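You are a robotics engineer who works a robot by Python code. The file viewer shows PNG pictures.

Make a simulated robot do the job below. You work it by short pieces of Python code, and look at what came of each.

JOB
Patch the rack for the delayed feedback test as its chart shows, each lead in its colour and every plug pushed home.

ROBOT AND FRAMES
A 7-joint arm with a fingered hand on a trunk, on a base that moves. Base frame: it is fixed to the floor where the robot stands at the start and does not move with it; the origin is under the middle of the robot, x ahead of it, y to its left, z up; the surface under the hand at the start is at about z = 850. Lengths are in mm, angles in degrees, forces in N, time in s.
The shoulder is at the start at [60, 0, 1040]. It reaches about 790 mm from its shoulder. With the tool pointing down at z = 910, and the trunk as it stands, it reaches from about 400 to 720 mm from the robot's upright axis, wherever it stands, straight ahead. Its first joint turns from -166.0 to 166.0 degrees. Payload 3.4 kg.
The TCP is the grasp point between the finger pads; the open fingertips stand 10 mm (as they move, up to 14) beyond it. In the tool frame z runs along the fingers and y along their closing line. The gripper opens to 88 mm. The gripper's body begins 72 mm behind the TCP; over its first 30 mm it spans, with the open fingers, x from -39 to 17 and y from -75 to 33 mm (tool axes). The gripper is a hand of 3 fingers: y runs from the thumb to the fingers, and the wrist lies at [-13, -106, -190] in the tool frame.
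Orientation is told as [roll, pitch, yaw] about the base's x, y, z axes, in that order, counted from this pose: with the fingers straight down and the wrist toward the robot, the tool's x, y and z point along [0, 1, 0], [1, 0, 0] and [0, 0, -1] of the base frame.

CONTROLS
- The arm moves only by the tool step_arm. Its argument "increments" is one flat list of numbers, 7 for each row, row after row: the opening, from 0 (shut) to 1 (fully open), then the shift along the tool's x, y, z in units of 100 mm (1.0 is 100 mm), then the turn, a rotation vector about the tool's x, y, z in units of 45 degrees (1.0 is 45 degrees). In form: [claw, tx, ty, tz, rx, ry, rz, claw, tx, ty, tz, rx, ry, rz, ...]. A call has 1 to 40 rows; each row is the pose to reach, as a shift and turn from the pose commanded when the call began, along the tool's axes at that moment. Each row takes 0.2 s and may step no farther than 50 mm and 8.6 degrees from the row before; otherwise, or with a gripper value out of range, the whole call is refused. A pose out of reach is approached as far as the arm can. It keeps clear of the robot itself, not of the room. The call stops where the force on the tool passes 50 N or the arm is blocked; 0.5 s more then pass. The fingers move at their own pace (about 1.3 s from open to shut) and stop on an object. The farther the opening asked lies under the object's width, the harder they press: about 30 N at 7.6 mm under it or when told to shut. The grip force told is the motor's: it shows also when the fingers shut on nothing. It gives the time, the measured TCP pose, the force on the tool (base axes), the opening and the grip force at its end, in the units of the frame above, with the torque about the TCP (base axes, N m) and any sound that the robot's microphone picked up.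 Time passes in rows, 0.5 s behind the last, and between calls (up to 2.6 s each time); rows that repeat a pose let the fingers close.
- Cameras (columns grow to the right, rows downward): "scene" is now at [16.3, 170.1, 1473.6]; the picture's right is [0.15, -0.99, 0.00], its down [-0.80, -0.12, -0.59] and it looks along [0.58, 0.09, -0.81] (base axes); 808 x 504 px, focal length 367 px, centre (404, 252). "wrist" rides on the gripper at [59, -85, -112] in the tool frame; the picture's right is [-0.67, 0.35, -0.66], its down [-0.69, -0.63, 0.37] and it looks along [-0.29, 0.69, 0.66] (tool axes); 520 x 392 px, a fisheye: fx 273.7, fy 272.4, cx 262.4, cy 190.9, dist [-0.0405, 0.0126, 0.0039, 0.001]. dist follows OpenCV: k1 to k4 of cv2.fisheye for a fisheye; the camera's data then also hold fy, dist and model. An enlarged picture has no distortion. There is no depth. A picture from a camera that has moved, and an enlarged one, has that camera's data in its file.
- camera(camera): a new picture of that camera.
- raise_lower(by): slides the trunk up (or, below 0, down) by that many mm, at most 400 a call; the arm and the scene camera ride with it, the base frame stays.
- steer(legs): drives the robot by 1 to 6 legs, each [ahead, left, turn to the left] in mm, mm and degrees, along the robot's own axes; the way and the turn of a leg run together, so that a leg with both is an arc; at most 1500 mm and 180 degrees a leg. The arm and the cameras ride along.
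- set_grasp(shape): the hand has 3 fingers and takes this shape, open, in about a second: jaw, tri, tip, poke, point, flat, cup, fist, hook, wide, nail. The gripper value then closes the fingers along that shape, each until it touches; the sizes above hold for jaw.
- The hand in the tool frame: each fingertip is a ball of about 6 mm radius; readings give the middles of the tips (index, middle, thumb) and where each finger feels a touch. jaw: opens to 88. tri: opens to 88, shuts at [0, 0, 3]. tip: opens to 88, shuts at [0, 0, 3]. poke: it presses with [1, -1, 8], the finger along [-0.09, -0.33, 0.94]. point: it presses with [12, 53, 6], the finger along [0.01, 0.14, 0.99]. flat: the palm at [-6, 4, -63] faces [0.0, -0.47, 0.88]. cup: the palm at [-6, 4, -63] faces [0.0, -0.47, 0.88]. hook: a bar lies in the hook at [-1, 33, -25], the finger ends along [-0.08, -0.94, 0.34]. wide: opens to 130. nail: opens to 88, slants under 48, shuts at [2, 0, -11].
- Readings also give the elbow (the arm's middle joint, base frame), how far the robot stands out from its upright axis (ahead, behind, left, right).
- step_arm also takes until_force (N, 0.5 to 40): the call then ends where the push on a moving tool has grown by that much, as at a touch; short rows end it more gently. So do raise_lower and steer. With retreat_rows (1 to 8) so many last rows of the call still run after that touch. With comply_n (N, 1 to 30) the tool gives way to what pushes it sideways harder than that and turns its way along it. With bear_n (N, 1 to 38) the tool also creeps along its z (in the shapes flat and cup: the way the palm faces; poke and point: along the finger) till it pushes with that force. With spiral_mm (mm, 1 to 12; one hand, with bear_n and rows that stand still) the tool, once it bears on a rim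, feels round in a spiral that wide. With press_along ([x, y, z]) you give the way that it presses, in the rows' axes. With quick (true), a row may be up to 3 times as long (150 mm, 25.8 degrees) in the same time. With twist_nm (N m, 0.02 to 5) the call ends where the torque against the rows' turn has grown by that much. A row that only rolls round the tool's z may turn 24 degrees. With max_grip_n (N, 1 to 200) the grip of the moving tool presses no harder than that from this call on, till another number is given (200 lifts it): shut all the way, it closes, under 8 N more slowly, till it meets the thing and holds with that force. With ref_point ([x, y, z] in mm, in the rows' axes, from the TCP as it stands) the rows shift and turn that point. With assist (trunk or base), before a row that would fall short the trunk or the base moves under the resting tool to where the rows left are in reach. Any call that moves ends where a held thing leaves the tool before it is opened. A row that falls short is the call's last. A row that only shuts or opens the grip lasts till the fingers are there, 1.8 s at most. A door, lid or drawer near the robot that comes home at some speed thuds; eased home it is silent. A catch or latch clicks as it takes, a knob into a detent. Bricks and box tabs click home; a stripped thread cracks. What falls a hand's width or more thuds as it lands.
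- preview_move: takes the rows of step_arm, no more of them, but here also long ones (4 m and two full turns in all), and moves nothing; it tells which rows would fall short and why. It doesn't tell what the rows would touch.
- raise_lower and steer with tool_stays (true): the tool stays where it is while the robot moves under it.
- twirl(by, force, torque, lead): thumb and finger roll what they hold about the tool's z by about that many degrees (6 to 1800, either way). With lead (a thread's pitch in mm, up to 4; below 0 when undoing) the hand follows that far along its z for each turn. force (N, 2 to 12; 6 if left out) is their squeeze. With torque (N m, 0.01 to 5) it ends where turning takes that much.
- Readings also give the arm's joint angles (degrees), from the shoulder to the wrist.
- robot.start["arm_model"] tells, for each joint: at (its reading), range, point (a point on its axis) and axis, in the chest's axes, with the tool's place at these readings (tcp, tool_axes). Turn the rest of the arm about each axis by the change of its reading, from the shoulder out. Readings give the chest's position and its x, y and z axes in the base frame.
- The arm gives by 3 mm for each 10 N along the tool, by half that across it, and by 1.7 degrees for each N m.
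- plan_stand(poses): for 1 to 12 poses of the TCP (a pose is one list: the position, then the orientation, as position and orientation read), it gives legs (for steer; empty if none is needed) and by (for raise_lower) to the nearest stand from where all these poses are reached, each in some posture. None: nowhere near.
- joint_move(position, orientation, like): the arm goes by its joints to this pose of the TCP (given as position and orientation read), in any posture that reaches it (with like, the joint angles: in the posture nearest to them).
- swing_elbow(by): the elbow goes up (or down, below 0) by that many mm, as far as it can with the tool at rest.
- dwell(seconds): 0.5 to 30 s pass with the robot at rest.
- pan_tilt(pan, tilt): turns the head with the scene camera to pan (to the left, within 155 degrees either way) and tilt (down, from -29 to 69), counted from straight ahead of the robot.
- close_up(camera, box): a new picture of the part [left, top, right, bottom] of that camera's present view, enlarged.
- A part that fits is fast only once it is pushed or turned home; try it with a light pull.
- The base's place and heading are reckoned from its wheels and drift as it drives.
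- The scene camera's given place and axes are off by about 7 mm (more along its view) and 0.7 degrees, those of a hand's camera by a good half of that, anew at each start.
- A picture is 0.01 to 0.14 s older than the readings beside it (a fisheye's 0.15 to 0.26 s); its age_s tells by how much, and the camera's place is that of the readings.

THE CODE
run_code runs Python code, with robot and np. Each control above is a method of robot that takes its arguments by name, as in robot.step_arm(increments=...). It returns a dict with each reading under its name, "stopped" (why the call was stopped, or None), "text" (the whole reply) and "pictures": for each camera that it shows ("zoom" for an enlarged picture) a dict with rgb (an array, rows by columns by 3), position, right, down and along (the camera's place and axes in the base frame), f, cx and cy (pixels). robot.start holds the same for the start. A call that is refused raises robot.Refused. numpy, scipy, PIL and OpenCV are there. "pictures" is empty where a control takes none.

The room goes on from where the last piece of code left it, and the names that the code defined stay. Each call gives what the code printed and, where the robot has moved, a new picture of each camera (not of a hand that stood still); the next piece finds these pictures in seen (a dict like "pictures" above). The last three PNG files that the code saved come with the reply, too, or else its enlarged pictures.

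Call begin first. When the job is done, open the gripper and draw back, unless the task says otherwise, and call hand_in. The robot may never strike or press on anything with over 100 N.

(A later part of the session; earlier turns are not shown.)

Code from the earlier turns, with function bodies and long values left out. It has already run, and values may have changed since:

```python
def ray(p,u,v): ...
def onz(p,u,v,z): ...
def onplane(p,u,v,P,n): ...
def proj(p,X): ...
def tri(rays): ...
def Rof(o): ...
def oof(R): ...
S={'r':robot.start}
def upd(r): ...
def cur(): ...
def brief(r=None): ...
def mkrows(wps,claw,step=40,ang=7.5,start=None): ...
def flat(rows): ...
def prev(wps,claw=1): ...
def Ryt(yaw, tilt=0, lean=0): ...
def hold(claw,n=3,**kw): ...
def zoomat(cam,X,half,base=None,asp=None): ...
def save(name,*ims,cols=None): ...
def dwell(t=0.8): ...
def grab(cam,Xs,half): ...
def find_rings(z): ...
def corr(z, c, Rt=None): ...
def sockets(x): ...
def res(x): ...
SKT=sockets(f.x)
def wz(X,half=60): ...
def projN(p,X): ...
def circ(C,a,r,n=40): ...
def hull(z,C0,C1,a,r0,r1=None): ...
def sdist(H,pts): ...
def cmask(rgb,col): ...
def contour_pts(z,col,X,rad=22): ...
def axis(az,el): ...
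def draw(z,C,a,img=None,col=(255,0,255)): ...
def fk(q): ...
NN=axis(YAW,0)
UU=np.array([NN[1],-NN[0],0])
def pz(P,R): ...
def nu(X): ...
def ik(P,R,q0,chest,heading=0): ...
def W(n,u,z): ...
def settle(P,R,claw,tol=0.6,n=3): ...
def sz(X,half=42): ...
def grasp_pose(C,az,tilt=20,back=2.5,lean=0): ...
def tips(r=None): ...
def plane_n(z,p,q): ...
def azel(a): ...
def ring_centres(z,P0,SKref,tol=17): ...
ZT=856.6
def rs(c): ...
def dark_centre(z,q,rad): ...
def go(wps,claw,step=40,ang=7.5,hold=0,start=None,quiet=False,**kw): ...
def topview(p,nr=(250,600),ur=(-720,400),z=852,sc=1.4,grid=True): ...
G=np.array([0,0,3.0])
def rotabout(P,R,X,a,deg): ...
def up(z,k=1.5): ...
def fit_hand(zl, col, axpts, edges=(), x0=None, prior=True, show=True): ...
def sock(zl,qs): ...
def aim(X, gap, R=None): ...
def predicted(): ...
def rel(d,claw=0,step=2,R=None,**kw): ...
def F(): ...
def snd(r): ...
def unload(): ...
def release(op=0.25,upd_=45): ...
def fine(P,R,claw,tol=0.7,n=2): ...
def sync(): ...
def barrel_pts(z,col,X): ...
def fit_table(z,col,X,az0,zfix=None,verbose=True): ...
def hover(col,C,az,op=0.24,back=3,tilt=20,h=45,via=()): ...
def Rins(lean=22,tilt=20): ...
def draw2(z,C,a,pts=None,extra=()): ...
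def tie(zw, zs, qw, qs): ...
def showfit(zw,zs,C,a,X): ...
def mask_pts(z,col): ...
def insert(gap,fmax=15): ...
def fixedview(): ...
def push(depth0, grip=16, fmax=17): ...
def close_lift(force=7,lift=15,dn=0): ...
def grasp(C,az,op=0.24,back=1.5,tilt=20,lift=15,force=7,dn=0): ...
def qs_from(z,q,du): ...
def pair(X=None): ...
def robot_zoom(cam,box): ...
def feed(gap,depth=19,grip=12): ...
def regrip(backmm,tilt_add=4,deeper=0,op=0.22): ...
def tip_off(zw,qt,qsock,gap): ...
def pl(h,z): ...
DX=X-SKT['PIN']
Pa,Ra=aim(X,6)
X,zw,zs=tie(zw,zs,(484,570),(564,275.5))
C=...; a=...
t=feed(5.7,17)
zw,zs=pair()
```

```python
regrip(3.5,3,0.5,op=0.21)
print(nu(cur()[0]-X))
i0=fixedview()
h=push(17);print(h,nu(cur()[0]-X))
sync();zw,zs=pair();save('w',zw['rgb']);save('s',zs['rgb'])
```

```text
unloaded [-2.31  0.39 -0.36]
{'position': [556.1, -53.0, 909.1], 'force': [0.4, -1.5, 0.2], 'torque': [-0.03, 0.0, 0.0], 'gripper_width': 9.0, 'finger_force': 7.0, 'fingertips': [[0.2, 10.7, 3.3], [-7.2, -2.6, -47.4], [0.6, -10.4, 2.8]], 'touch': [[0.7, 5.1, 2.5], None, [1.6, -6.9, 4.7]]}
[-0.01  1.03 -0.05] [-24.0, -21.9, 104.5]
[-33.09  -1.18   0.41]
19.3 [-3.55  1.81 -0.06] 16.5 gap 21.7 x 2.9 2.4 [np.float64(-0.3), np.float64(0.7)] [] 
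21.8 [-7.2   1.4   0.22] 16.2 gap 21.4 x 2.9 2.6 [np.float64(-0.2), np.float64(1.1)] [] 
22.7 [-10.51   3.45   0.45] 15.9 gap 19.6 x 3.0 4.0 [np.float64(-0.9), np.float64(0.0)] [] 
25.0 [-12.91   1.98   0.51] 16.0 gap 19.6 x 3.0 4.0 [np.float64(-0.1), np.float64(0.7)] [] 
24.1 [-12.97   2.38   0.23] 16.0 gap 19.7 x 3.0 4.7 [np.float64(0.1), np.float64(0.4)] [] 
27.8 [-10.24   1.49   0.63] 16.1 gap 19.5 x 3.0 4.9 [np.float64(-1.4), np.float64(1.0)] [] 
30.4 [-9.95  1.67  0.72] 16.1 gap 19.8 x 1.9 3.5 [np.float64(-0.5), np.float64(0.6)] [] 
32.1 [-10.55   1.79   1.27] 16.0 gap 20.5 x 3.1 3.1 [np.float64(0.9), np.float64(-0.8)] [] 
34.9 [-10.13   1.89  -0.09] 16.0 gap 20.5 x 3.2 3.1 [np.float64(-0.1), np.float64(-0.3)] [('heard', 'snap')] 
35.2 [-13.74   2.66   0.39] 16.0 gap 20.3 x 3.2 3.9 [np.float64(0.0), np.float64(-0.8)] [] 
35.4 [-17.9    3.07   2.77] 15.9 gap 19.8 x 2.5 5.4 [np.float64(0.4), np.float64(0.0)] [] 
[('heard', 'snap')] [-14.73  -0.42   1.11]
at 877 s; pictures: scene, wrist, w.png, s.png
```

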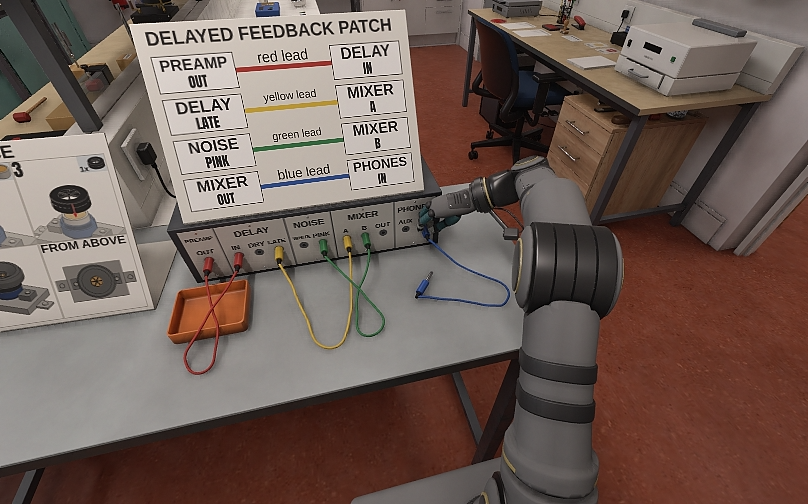

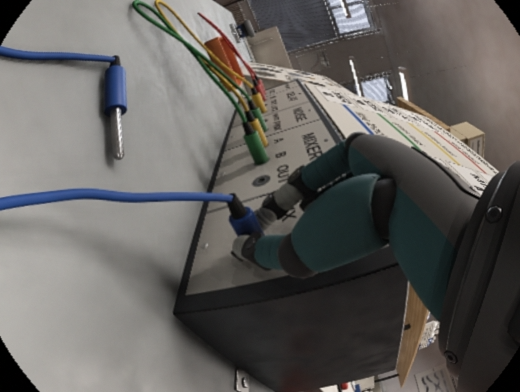

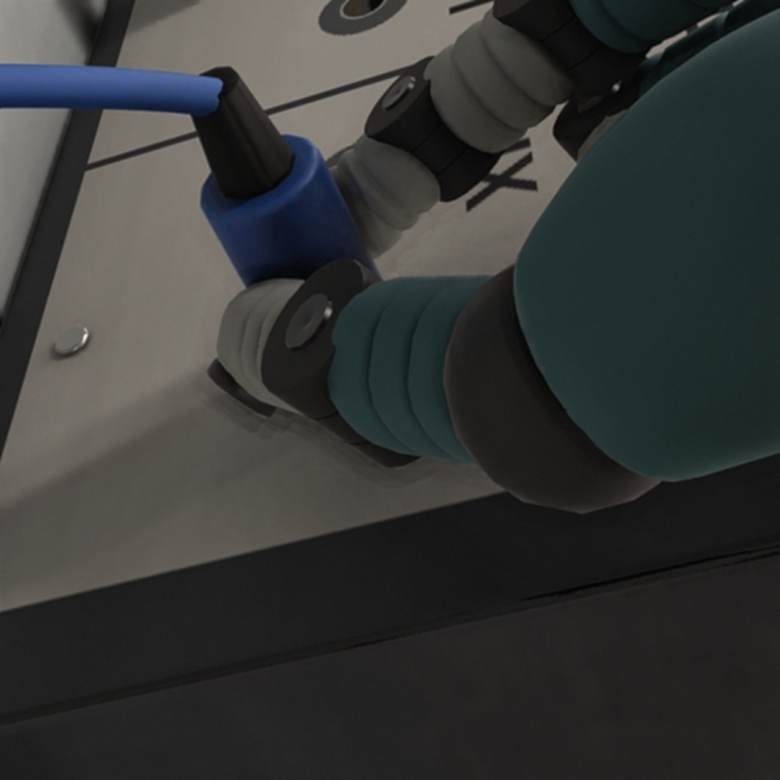

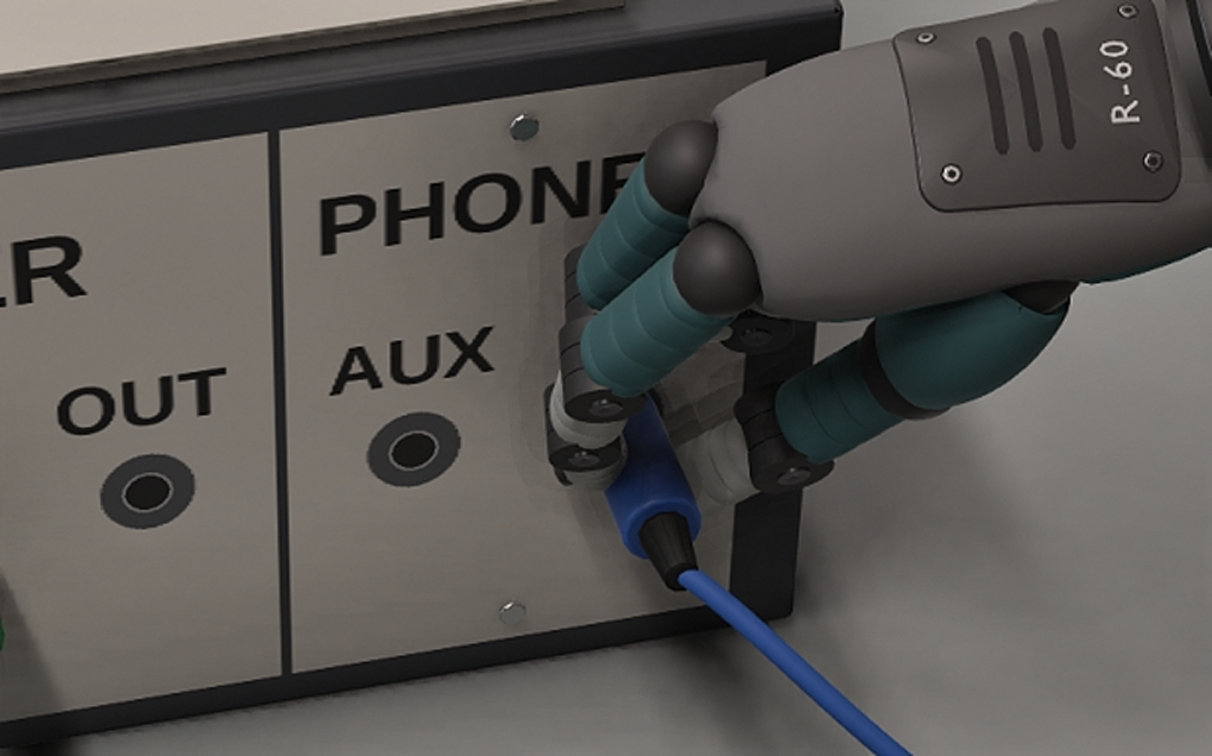

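```python
unload();release(0.22)
go([(W(490,215,965),Rins(15,22))],0.25,step=10,ang=3,until_force=4);dwell(0.8);sync()
zs=sz(W(480,150,880),90);save('s',zs['rgb'])
zw=wz(X-NN*15,45);save('w',zw['rgb'])
```

```text
unloaded [-1.98  2.6   1.6 ]
[]
at 887 s; pictures: scene, wrist, s.png, w.png
```

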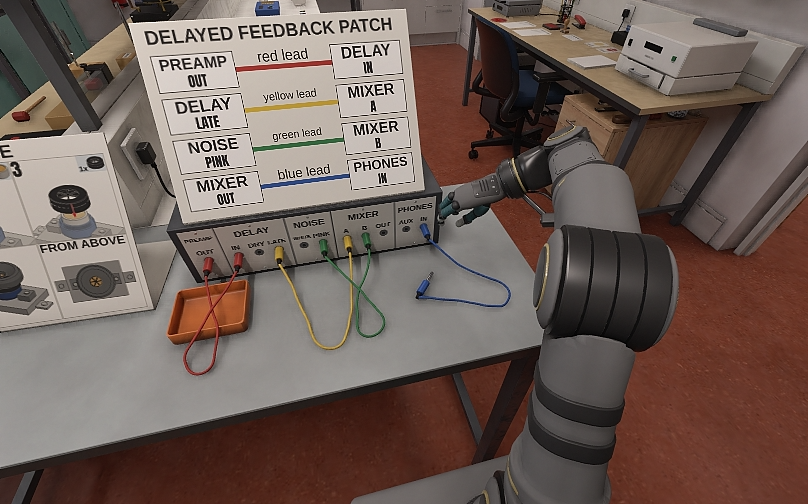

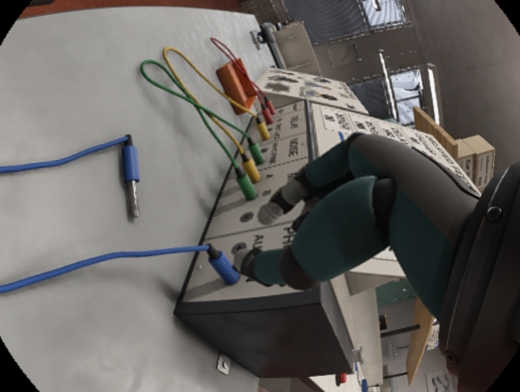

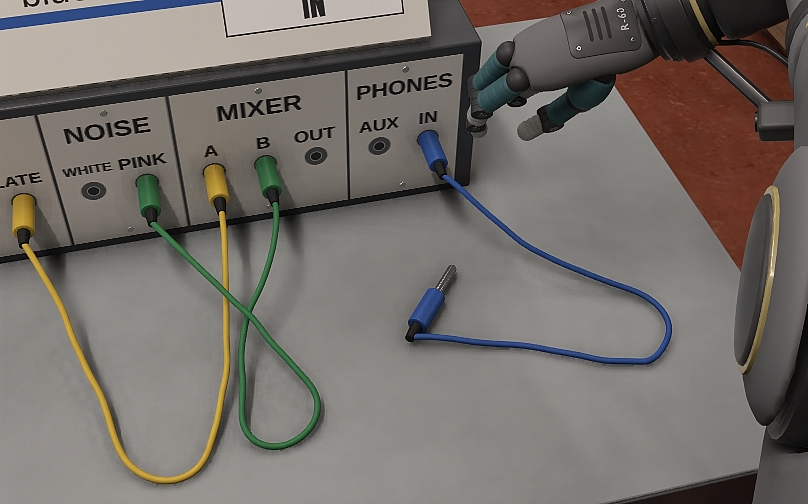

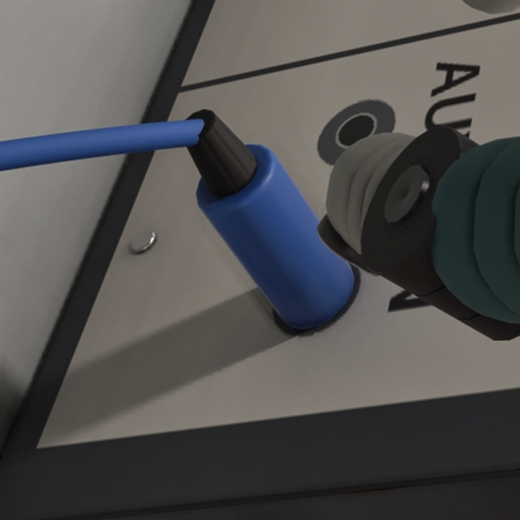

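```python
X1=onz(zs,428,309,ZT);print(nu(X1))
z1=wz(X1,58);C,az=fit_table(z1,'blue',X1,-28)
C,az,z=hover('blue',C,az,op=0.25,back=2.5,via=[(W(455,185,950),Ryt(85,20))])
print(S['r']['joint angles'])
save('c',z['rgb'])
```

```text
[445.84 157.75 856.6 ]
blue [443.51 149.67 856.6 ] az -27.3 res 0.23 mm
blue [447.7  153.32 856.6 ] az -26.7 res 0.07 mm
[7.4, -9.3, 0.2, 125.1, 39.2, 34.2, -90.7]
at 891 s; pictures: scene, wrist, c.png
```

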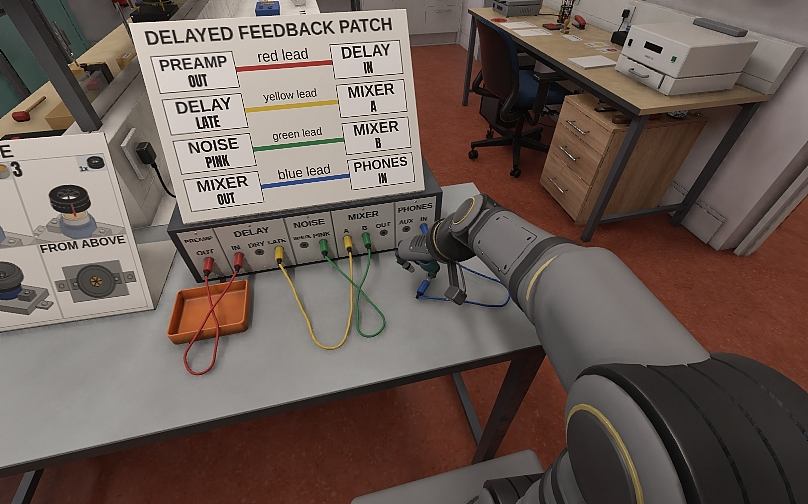

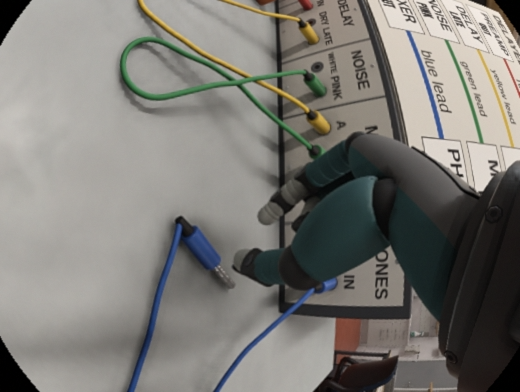

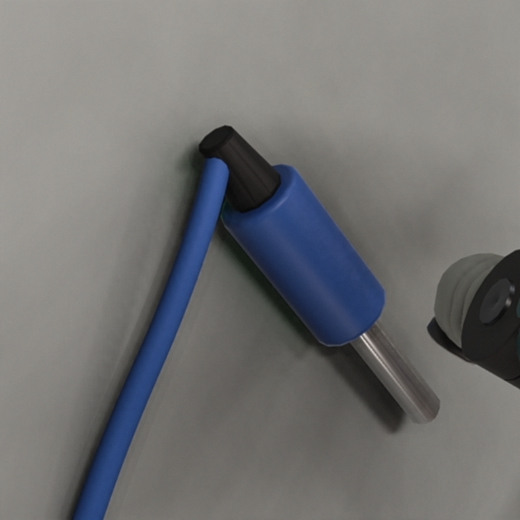

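```python
a_=axis(az,0);l_=np.array([a_[1],-a_[0],0])
for q in [(214,170),(200,225),(170,310),(130,410),(88,515)]:
    Y=onz(z,*q,853);print(round((Y-C)@a_,1),round((Y-C)@l_,1))
print(S['r']['fingertips'],G)
```

```text
-23.2 1.6
-18.9 9.7
-13.8 22.5
-9.0 36.8
-4.5 50.5
[[1.5, 17.0, 3.3], [-7.3, -3.3, -40.7], [-0.5, -17.9, 1.8]] [0. 0. 3.]
at 891 s; pictures: none, as the robot has not moved
```

```python
ims=grasp(C,az,op=0.24,back=1.8,force=7)
print(F());save('c',*ims)
```

```text
down True [2.23 0.16 0.96] [[1.1, 7.9, 2.3], None, [1.0, -7.1, 1.4]]
{'position': [469.3, -40.9, 860.8], 'force': [-0.1, 0.6, 0.2], 'torque': [0.03, 0.0, 0.01], 'gripper_width': 15.9, 'finger_force': 3.4, 'fingertips': [[-0.5, 11.4, 3.0], [-6.5, -3.0, -45.5], [0.5, -11.9, 1.7]], 'touch': [[0.7, 8.2, 2.9], None, [1.3, -5.8, 2.4]]}
{'position': [470.2, -38.3, 876.0], 'force': [0.3, 0.5, -0.4], 'torque': [0.01, -0.01, -0.02], 'gripper_width': 15.9, 'finger_force': 3.1, 'fingertips': [[-0.5, 11.4, 3.0], [-6.5, -3.0, -45.5], [0.5, -11.9, 1.7]], 'touch': [[1.1, 6.6, 3.8], None, [0.7, -5.6, 3.1]]}
[-0.12  0.28 -0.45]
at 899 s; pictures: scene, wrist, c.png
```

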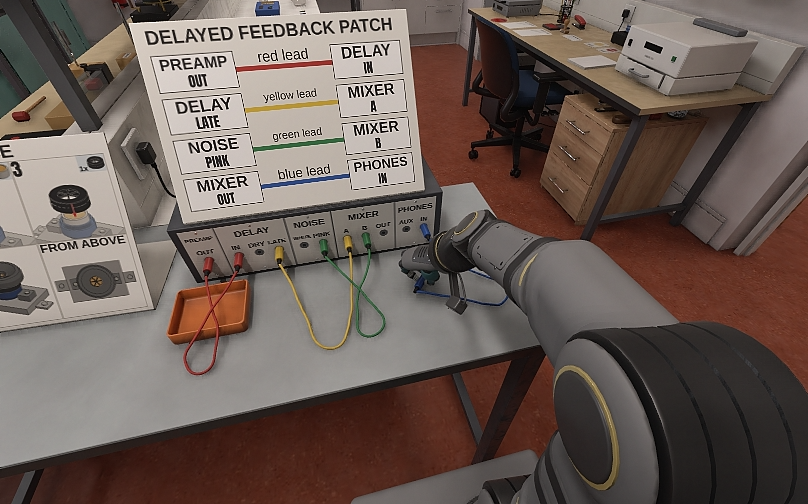

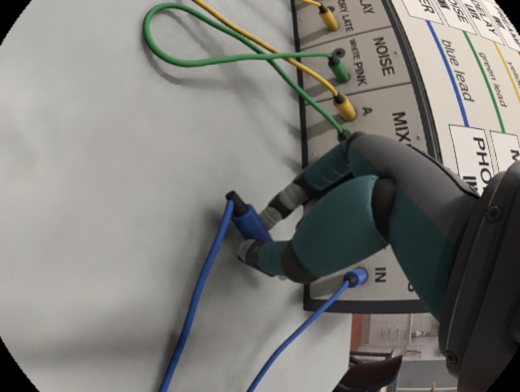

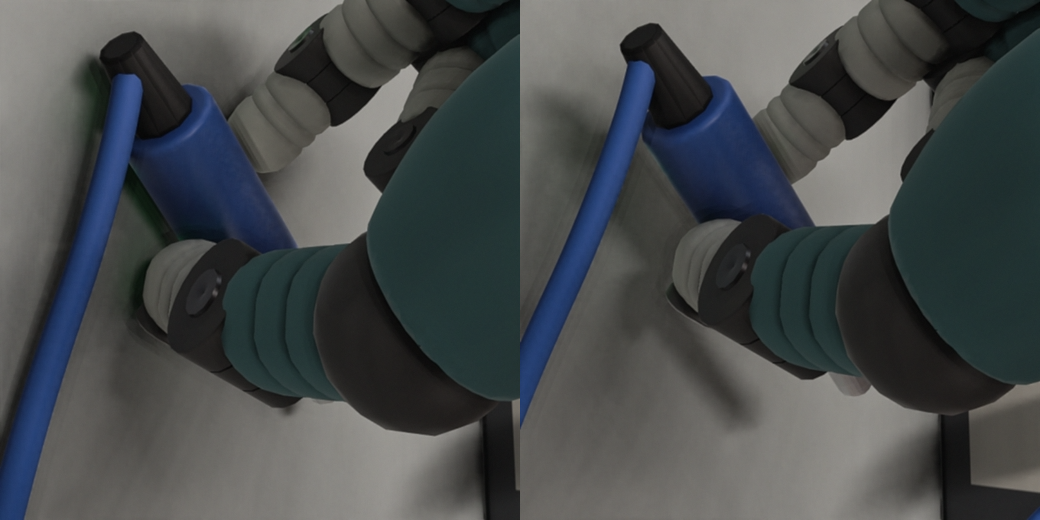

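```python
hold(0,3,max_grip_n=8)
Pt=SKT['MOUT']+DX-NN*64+np.array([0,0,2])
go([(W(465,130,905),Ryt(85,20)),(Pt-NN*6,Rins(22,20))],0,step=6,ang=3,until_force=4);go([(Pt,Rins(22,20))],0,step=3,until_force=3);dwell(1.5);sync();tips()
print(nu(cur()[0]),S['r']['joint angles'])
zw,zs=pair();save('w',zw['rgb']);save('s',zs['rgb'])
```

```text
{'position': array([506.35,  17.66, 909.97]), 'force': [-0.2, 0.0, -0.1], 'torque': [-0.02, -0.01, 0.05], 'gripper_width': 11.1, 'finger_force': 4.0, 'fingertips': [[1.1, 11.2, 2.8], [-6.5, -3.0, -45.5], [0.5, -12.2, 2.3]], 'touch': [[1.6, 7.4, 3.8], None, [1.4, -7.3, 3.3]]}
[495.6  105.27 909.97] [13.7, 20.7, -3.2, 98.5, 66.4, 76.6, -136.9]
at 906 s; pictures: scene, wrist, w.png, s.png
```

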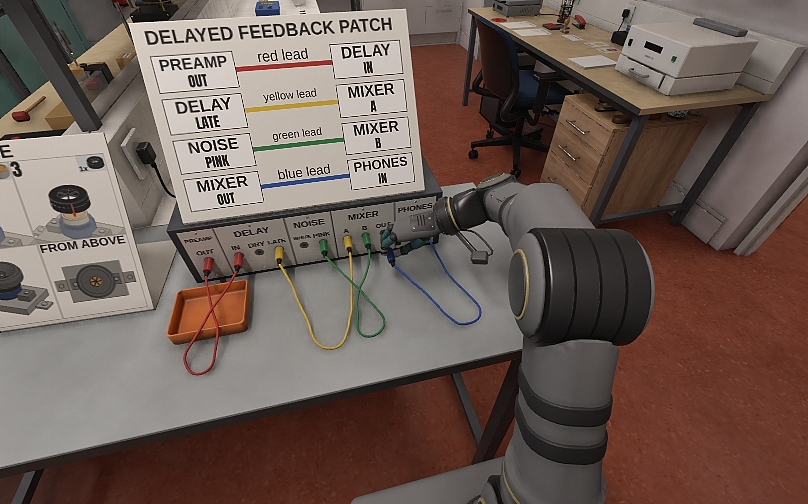

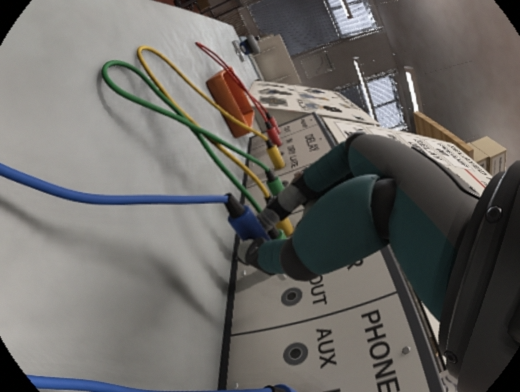

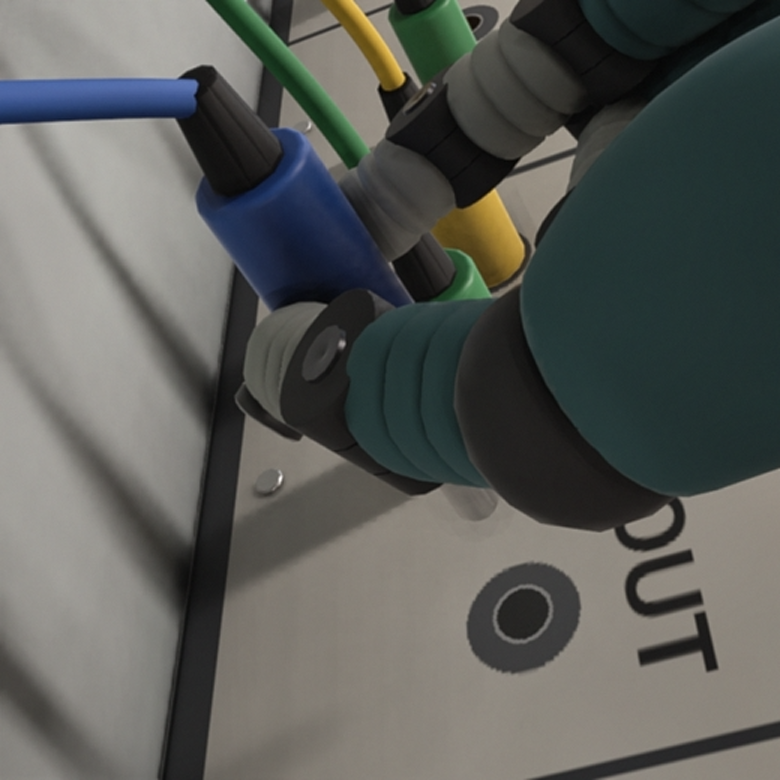

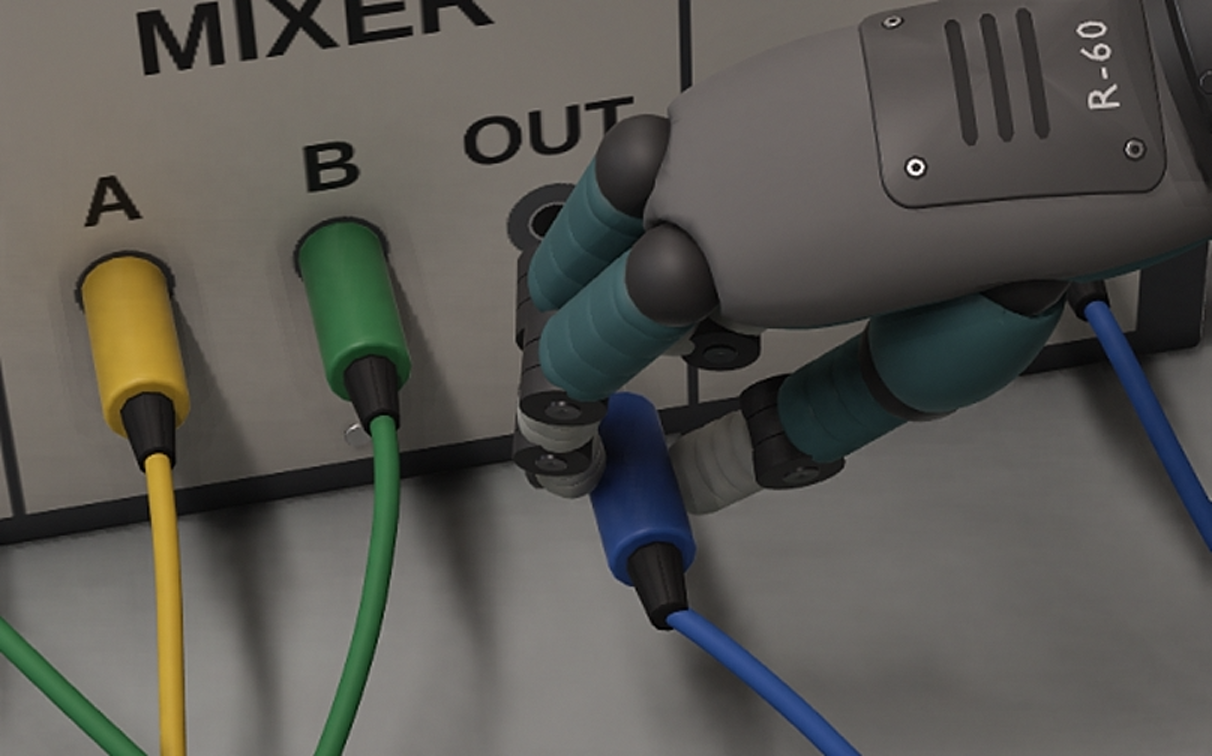

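```python
X,zw,zs=tie(zw,zs,(523.5,614),(554.5,221));print(nu(X-SKT['MOUT']-DX))
C,a=fit_hand([zw,zs],'blue',[(0,(473,500),42),(0,(199,83),-28),(1,(667,614),-28)],[(0,(235,260),6.9),(0,(385,263),6.9),(1,(597,518),6.9),(1,(682,497),6.9)])
showfit(zw,zs,C,a,X)
Pa,Ra=aim(X,6);print(nu(Pa),oof(Ra))
```

```text
socket [560.06 105.22 908.35] [0.52 0.52]
[ 0.62  0.6  -0.15]
inhand [ 1.98 -0.31  0.15 18.15  0.66] world az/el [13.8  1.7] cost 13.7 tip [538.77 105.41 910.42]
tip-socket [-21.29   0.18   2.07]
[510.9  105.24 909.16] [-17.88 -22.09 103.27]
at 906 s; pictures: f.png
```

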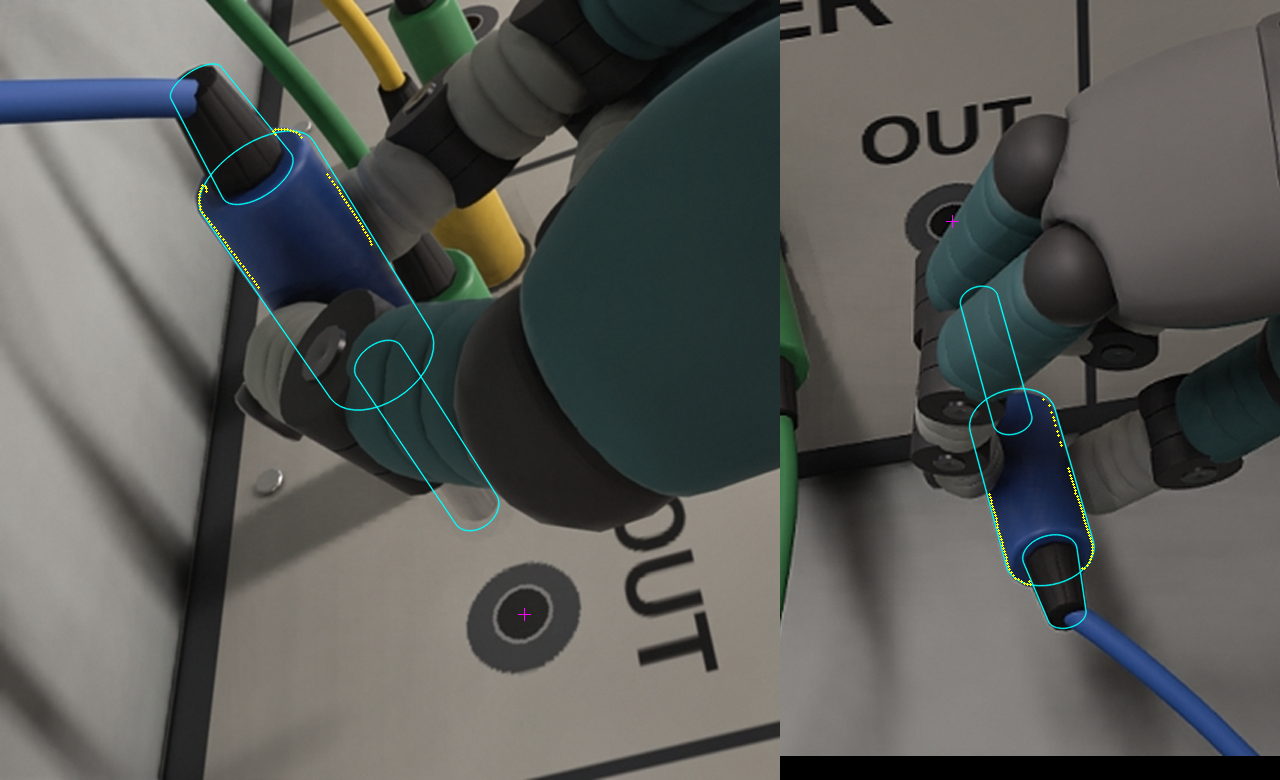

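```python
go([(Pa,Ra)],0,step=2.5,ang=2,until_force=3);dwell(1.2);sync();tips();print(nu(cur()[0]-Pa),F())
zw,zs=pair();save('w',zw['rgb']);save('s',zs['rgb'])
```

```text
{'position': array([520.89,  22.26, 908.21]), 'force': [-0.4, 0.3, -0.6], 'torque': [-0.02, -0.01, 0.01], 'gripper_width': 11.1, 'finger_force': 3.7, 'fingertips': [[1.1, 11.2, 2.8], [-6.5, -3.0, -45.5], [0.5, -12.2, 2.3]], 'touch': [[0.6, 6.5, 4.1], None, [0.9, -6.6, 3.2]]}
[-0.08 -0.92 -0.95] [ 0.15  0.17 -0.13]
at 910 s; pictures: scene, wrist, w.png, s.png
```

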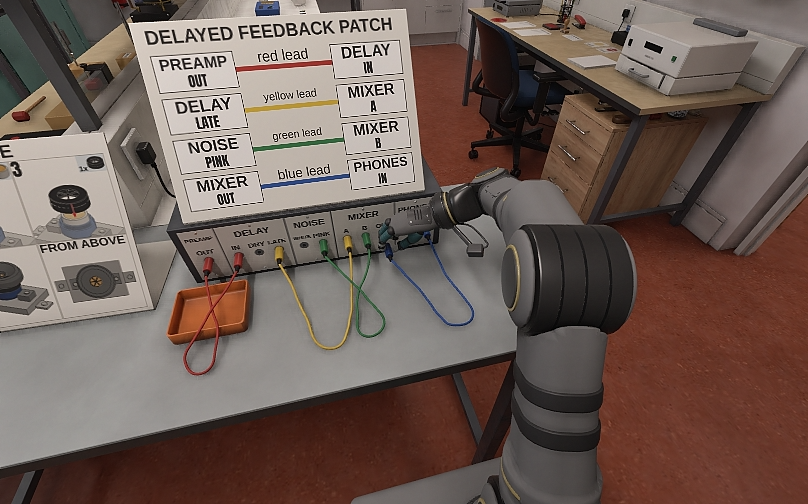

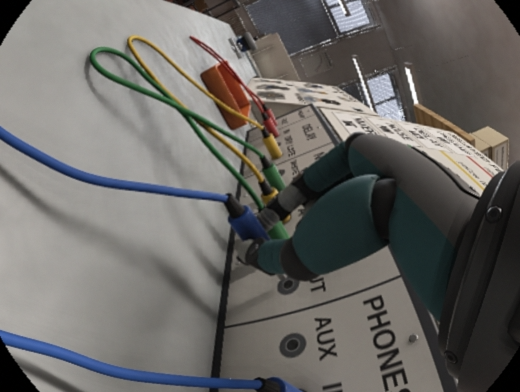

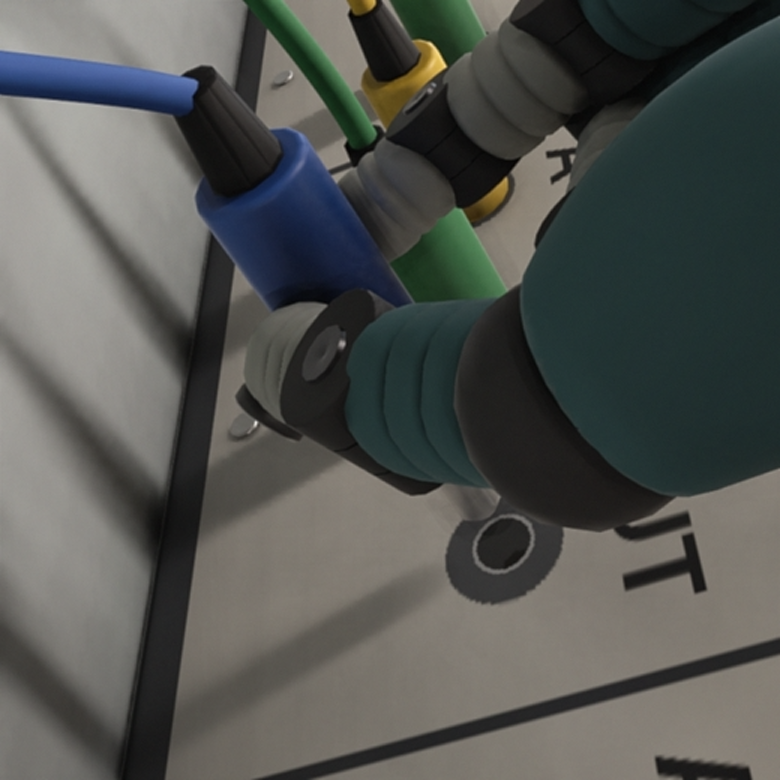

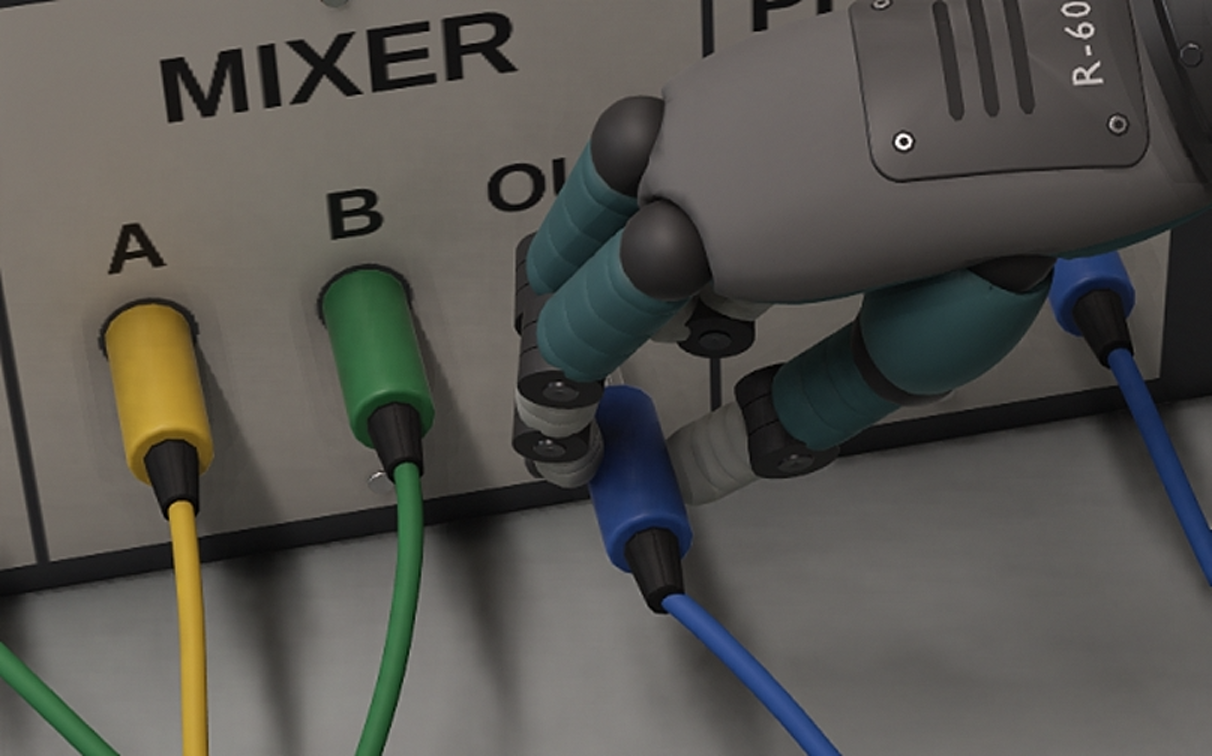

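```python
X,zw,zs=tie(zw,zs,(503.5,543),(578.5,267.5));print(nu(X-SKT['MOUT']-DX))
C,a=fit_hand([zw,zs],'blue',[(0,(473,500),42),(0,(199,83),-28),(1,(664,598),-28)],[(0,(235,260),6.9),(0,(385,263),6.9),(1,(595,505),6.9),(1,(679,485),6.9)],x0=S['x'])
showfit(zw,zs,C,a,X)
print(tip_off(zw,(473,500),(503.5,543),6))
```

```text
socket [559.59 104.99 908.65] [0.2 0.2]
[0.15 0.37 0.16]
inhand [ 1.75 -0.03  0.34 17.74  0.4 ] world az/el [13.5  0.5] cost 11.3 tip [554.26 104.42 907.77]
tip-socket [-5.33 -0.57 -0.88]
[-9.   -0.22 -0.39]
at 910 s; pictures: f.png
```

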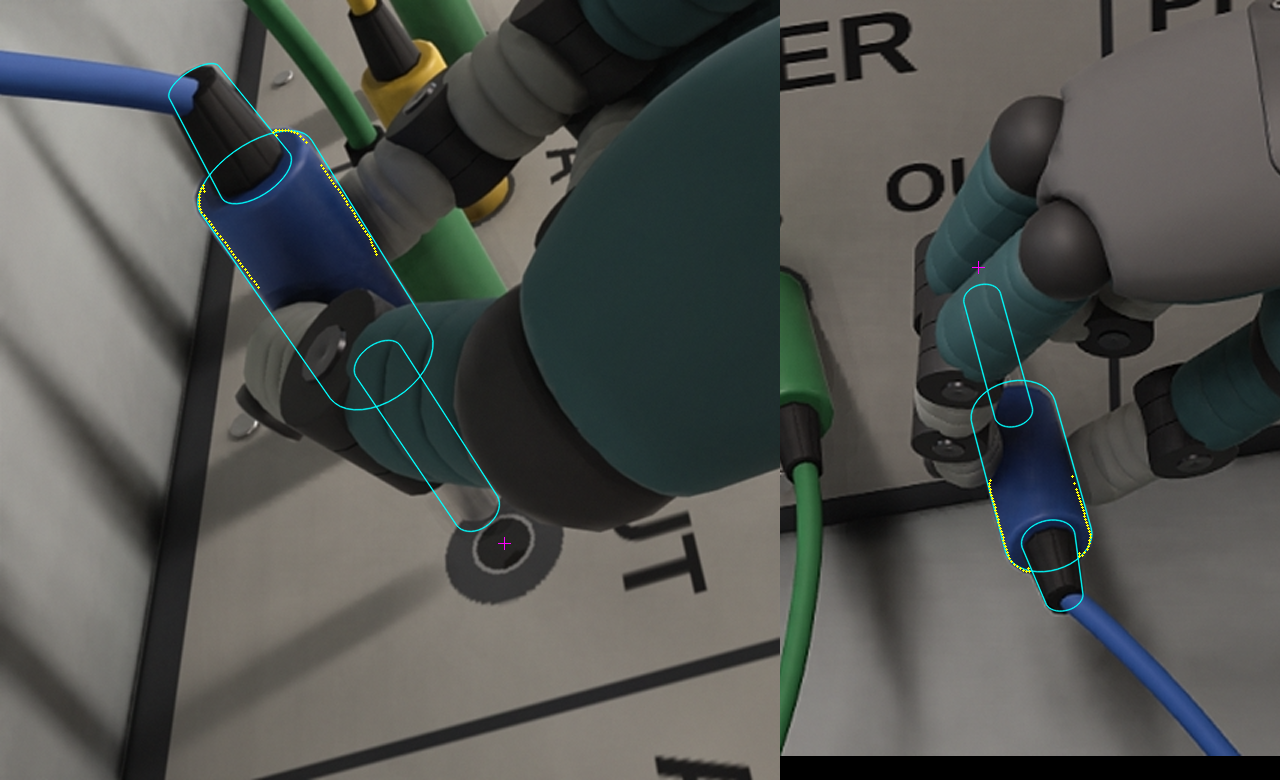

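```python
rel(UU*0.8+np.array([0,0,0.7]),step=1,hold=2);dwell(0.5)
t=feed(5.5,17);print(t,nu(cur()[0]-X))
sync();zw,zs=pair();save('w',zw['rgb']);save('s',zs['rgb'])
```

```text
first False 11.4 [-0.27  0.14 -0.13]
12.9 [-2.48  0.11 -0.8 ] 12.4 gap 20.3 x 0.1 0.7
15.1 [-4.11  0.13  0.2 ] 12.2 gap 19.4 x 0.1 0.7
17.9 [-5.56 -0.18 -1.66] 11.8 gap 20.4 x 0.6 0.7
17.927837429217384 [-26.61  -0.65   2.95]
at 921 s; pictures: scene, wrist, w.png, s.png
```

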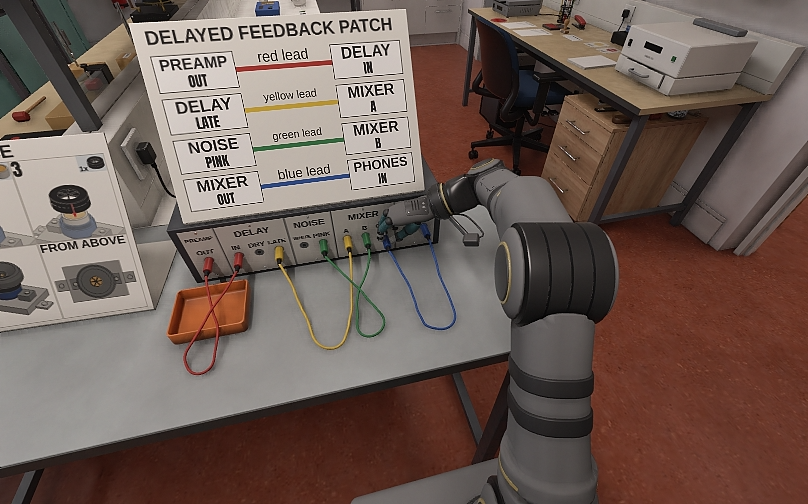

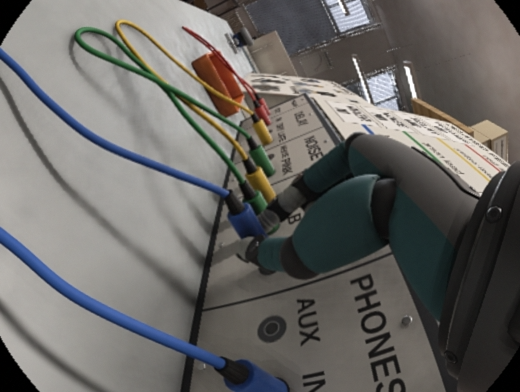

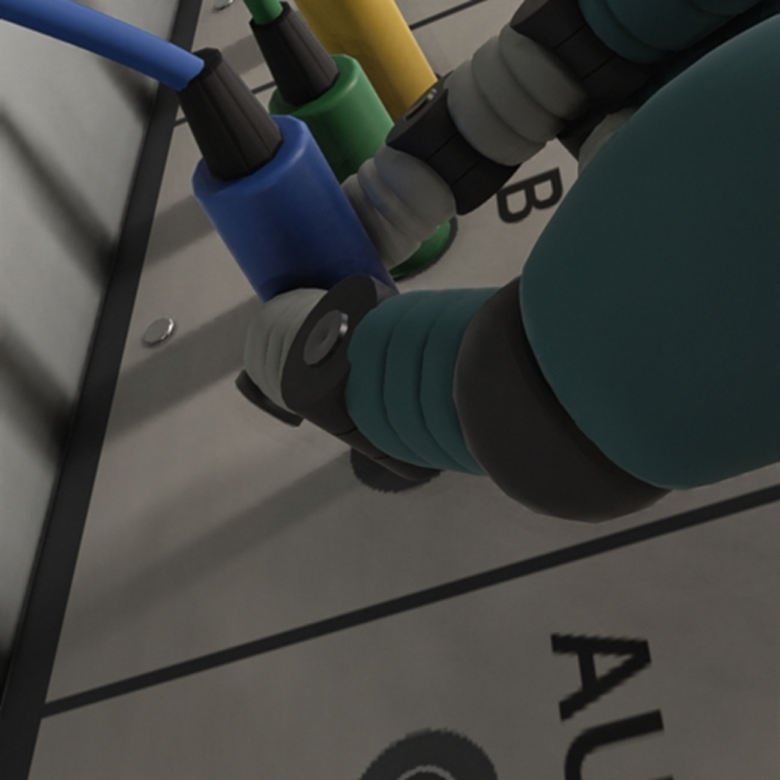

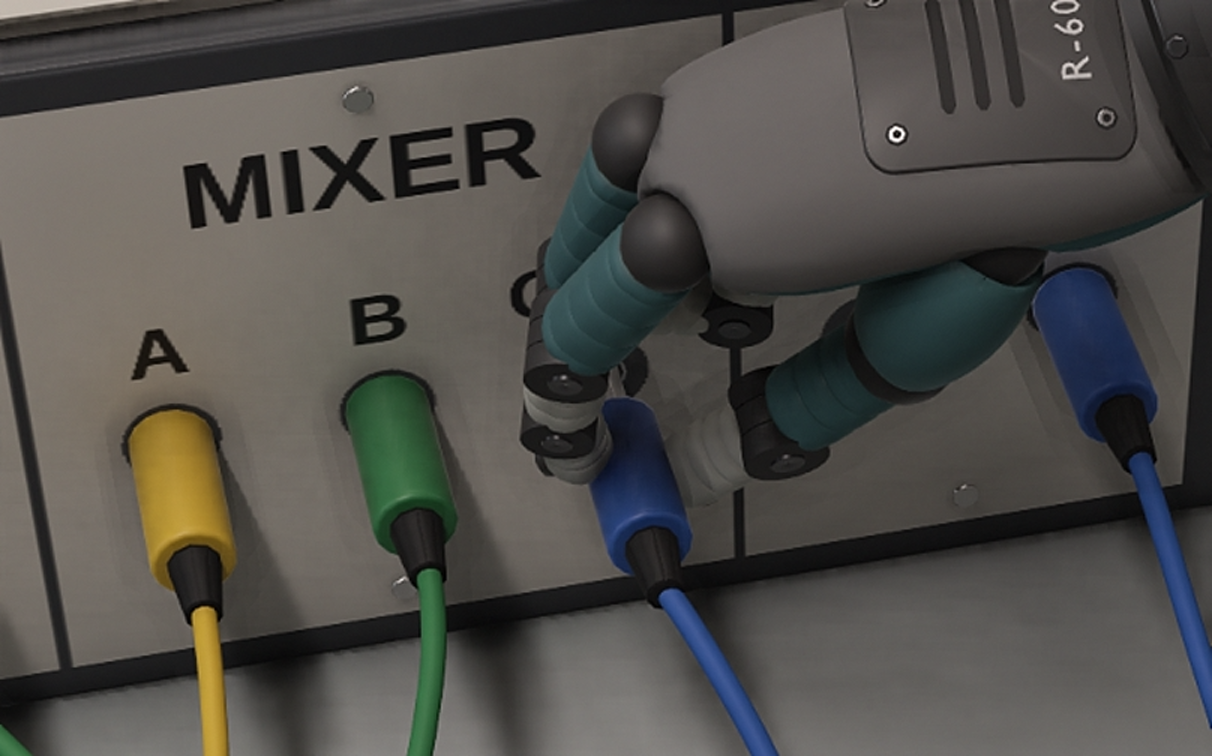

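```python
regrip(8,6,0.8,op=0.21)
print(nu(cur()[0]-X))
i0=fixedview();save('c',i0)
```

```text
unloaded [ 0.1   0.64 -0.78]
{'position': [533.6, 23.4, 910.5], 'force': [1.0, -0.7, -0.2], 'torque': [-0.01, 0.02, -0.03], 'gripper_width': 7.0, 'finger_force': 7.4, 'fingertips': [[0.8, 11.4, 3.4], [-6.6, -3.2, -47.6], [0.0, -9.8, 2.9]], 'touch': [[1.2, 6.8, 3.8], None, [-0.4, -6.5, 4.2]]}
[0.3 0.5 0.3] [-23.8, -22.2, 103.5]
[-36.16   1.3    1.85]
at 928 s; pictures: scene, wrist, c.png
```

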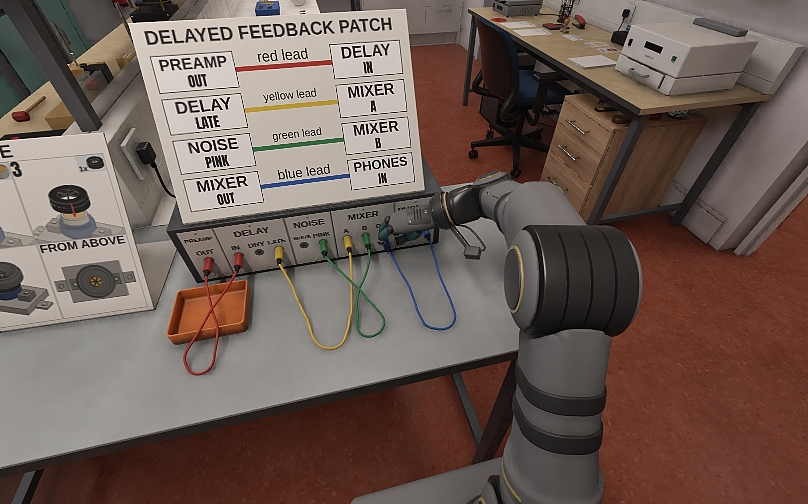

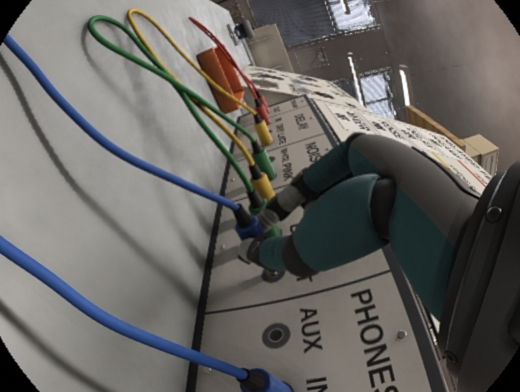

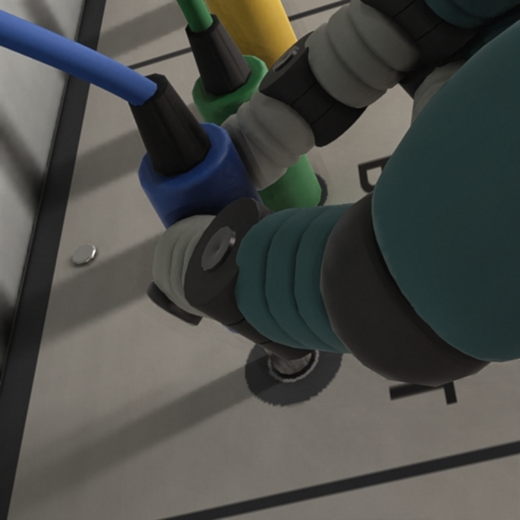

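```python
h=push(16);print(h,nu(cur()[0]-X))
sync();zw,zs=pair();save('w',zw['rgb']);save('s',zs['rgb'])
```

```text
16.7 [-3.97  1.75  1.88] 16.2 gap 17.9 x 0.8 0.5 [np.float64(0.0), np.float64(1.6)] [] 
20.5 [-7.76  2.21  2.23] 15.8 gap 16.7 x 0.8 1.7 [np.float64(0.2), np.float64(1.4)] [] 
21.8 [-12.89   3.43   2.48] 15.8 gap 17.2 x 0.8 3.0 [np.float64(0.9), np.float64(1.7)] [] 
22.4 [-12.91   2.72   1.94] 16.0 gap 17.2 x 0.8 3.0 [np.float64(0.6), np.float64(2.7)] [] 
27.5 [-14.5    3.25   3.09] 16.0 gap 17.7 x 0.8 2.9 [np.float64(0.3), np.float64(2.6)] [] 
29.2 [-12.73   2.7    2.79] 15.4 gap 17.9 x 0.8 1.6 [np.float64(0.7), np.float64(0.7)] [] 
30.4 [-11.18   2.25   2.08] 15.9 gap 17.0 x 0.8 0.5 [np.float64(-0.4), np.float64(1.6)] [] 
32.1 [-12.78   3.2    3.01] 15.8 gap 17.0 x 0.8 0.5 [np.float64(1.1), np.float64(2.4)] [] 
33.5 [-11.63   2.28   3.19] 16.2 gap 17.0 x 0.8 0.5 [np.float64(1.5), np.float64(1.2)] [('heard', 'snap')] 
34.0 [-15.46   2.78   2.61] 15.8 gap 17.0 x 0.8 0.5 [np.float64(0.7), np.float64(1.9)] [] 
38.1 [-15.63   3.17   4.7 ] 16.3 gap 17.6 x 3.7 2.7 [np.float64(2.1), np.float64(1.7)] [] 
[('heard', 'snap')] [-14.04   1.04   4.35]
at 941 s; pictures: scene, wrist, w.png, s.png
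```

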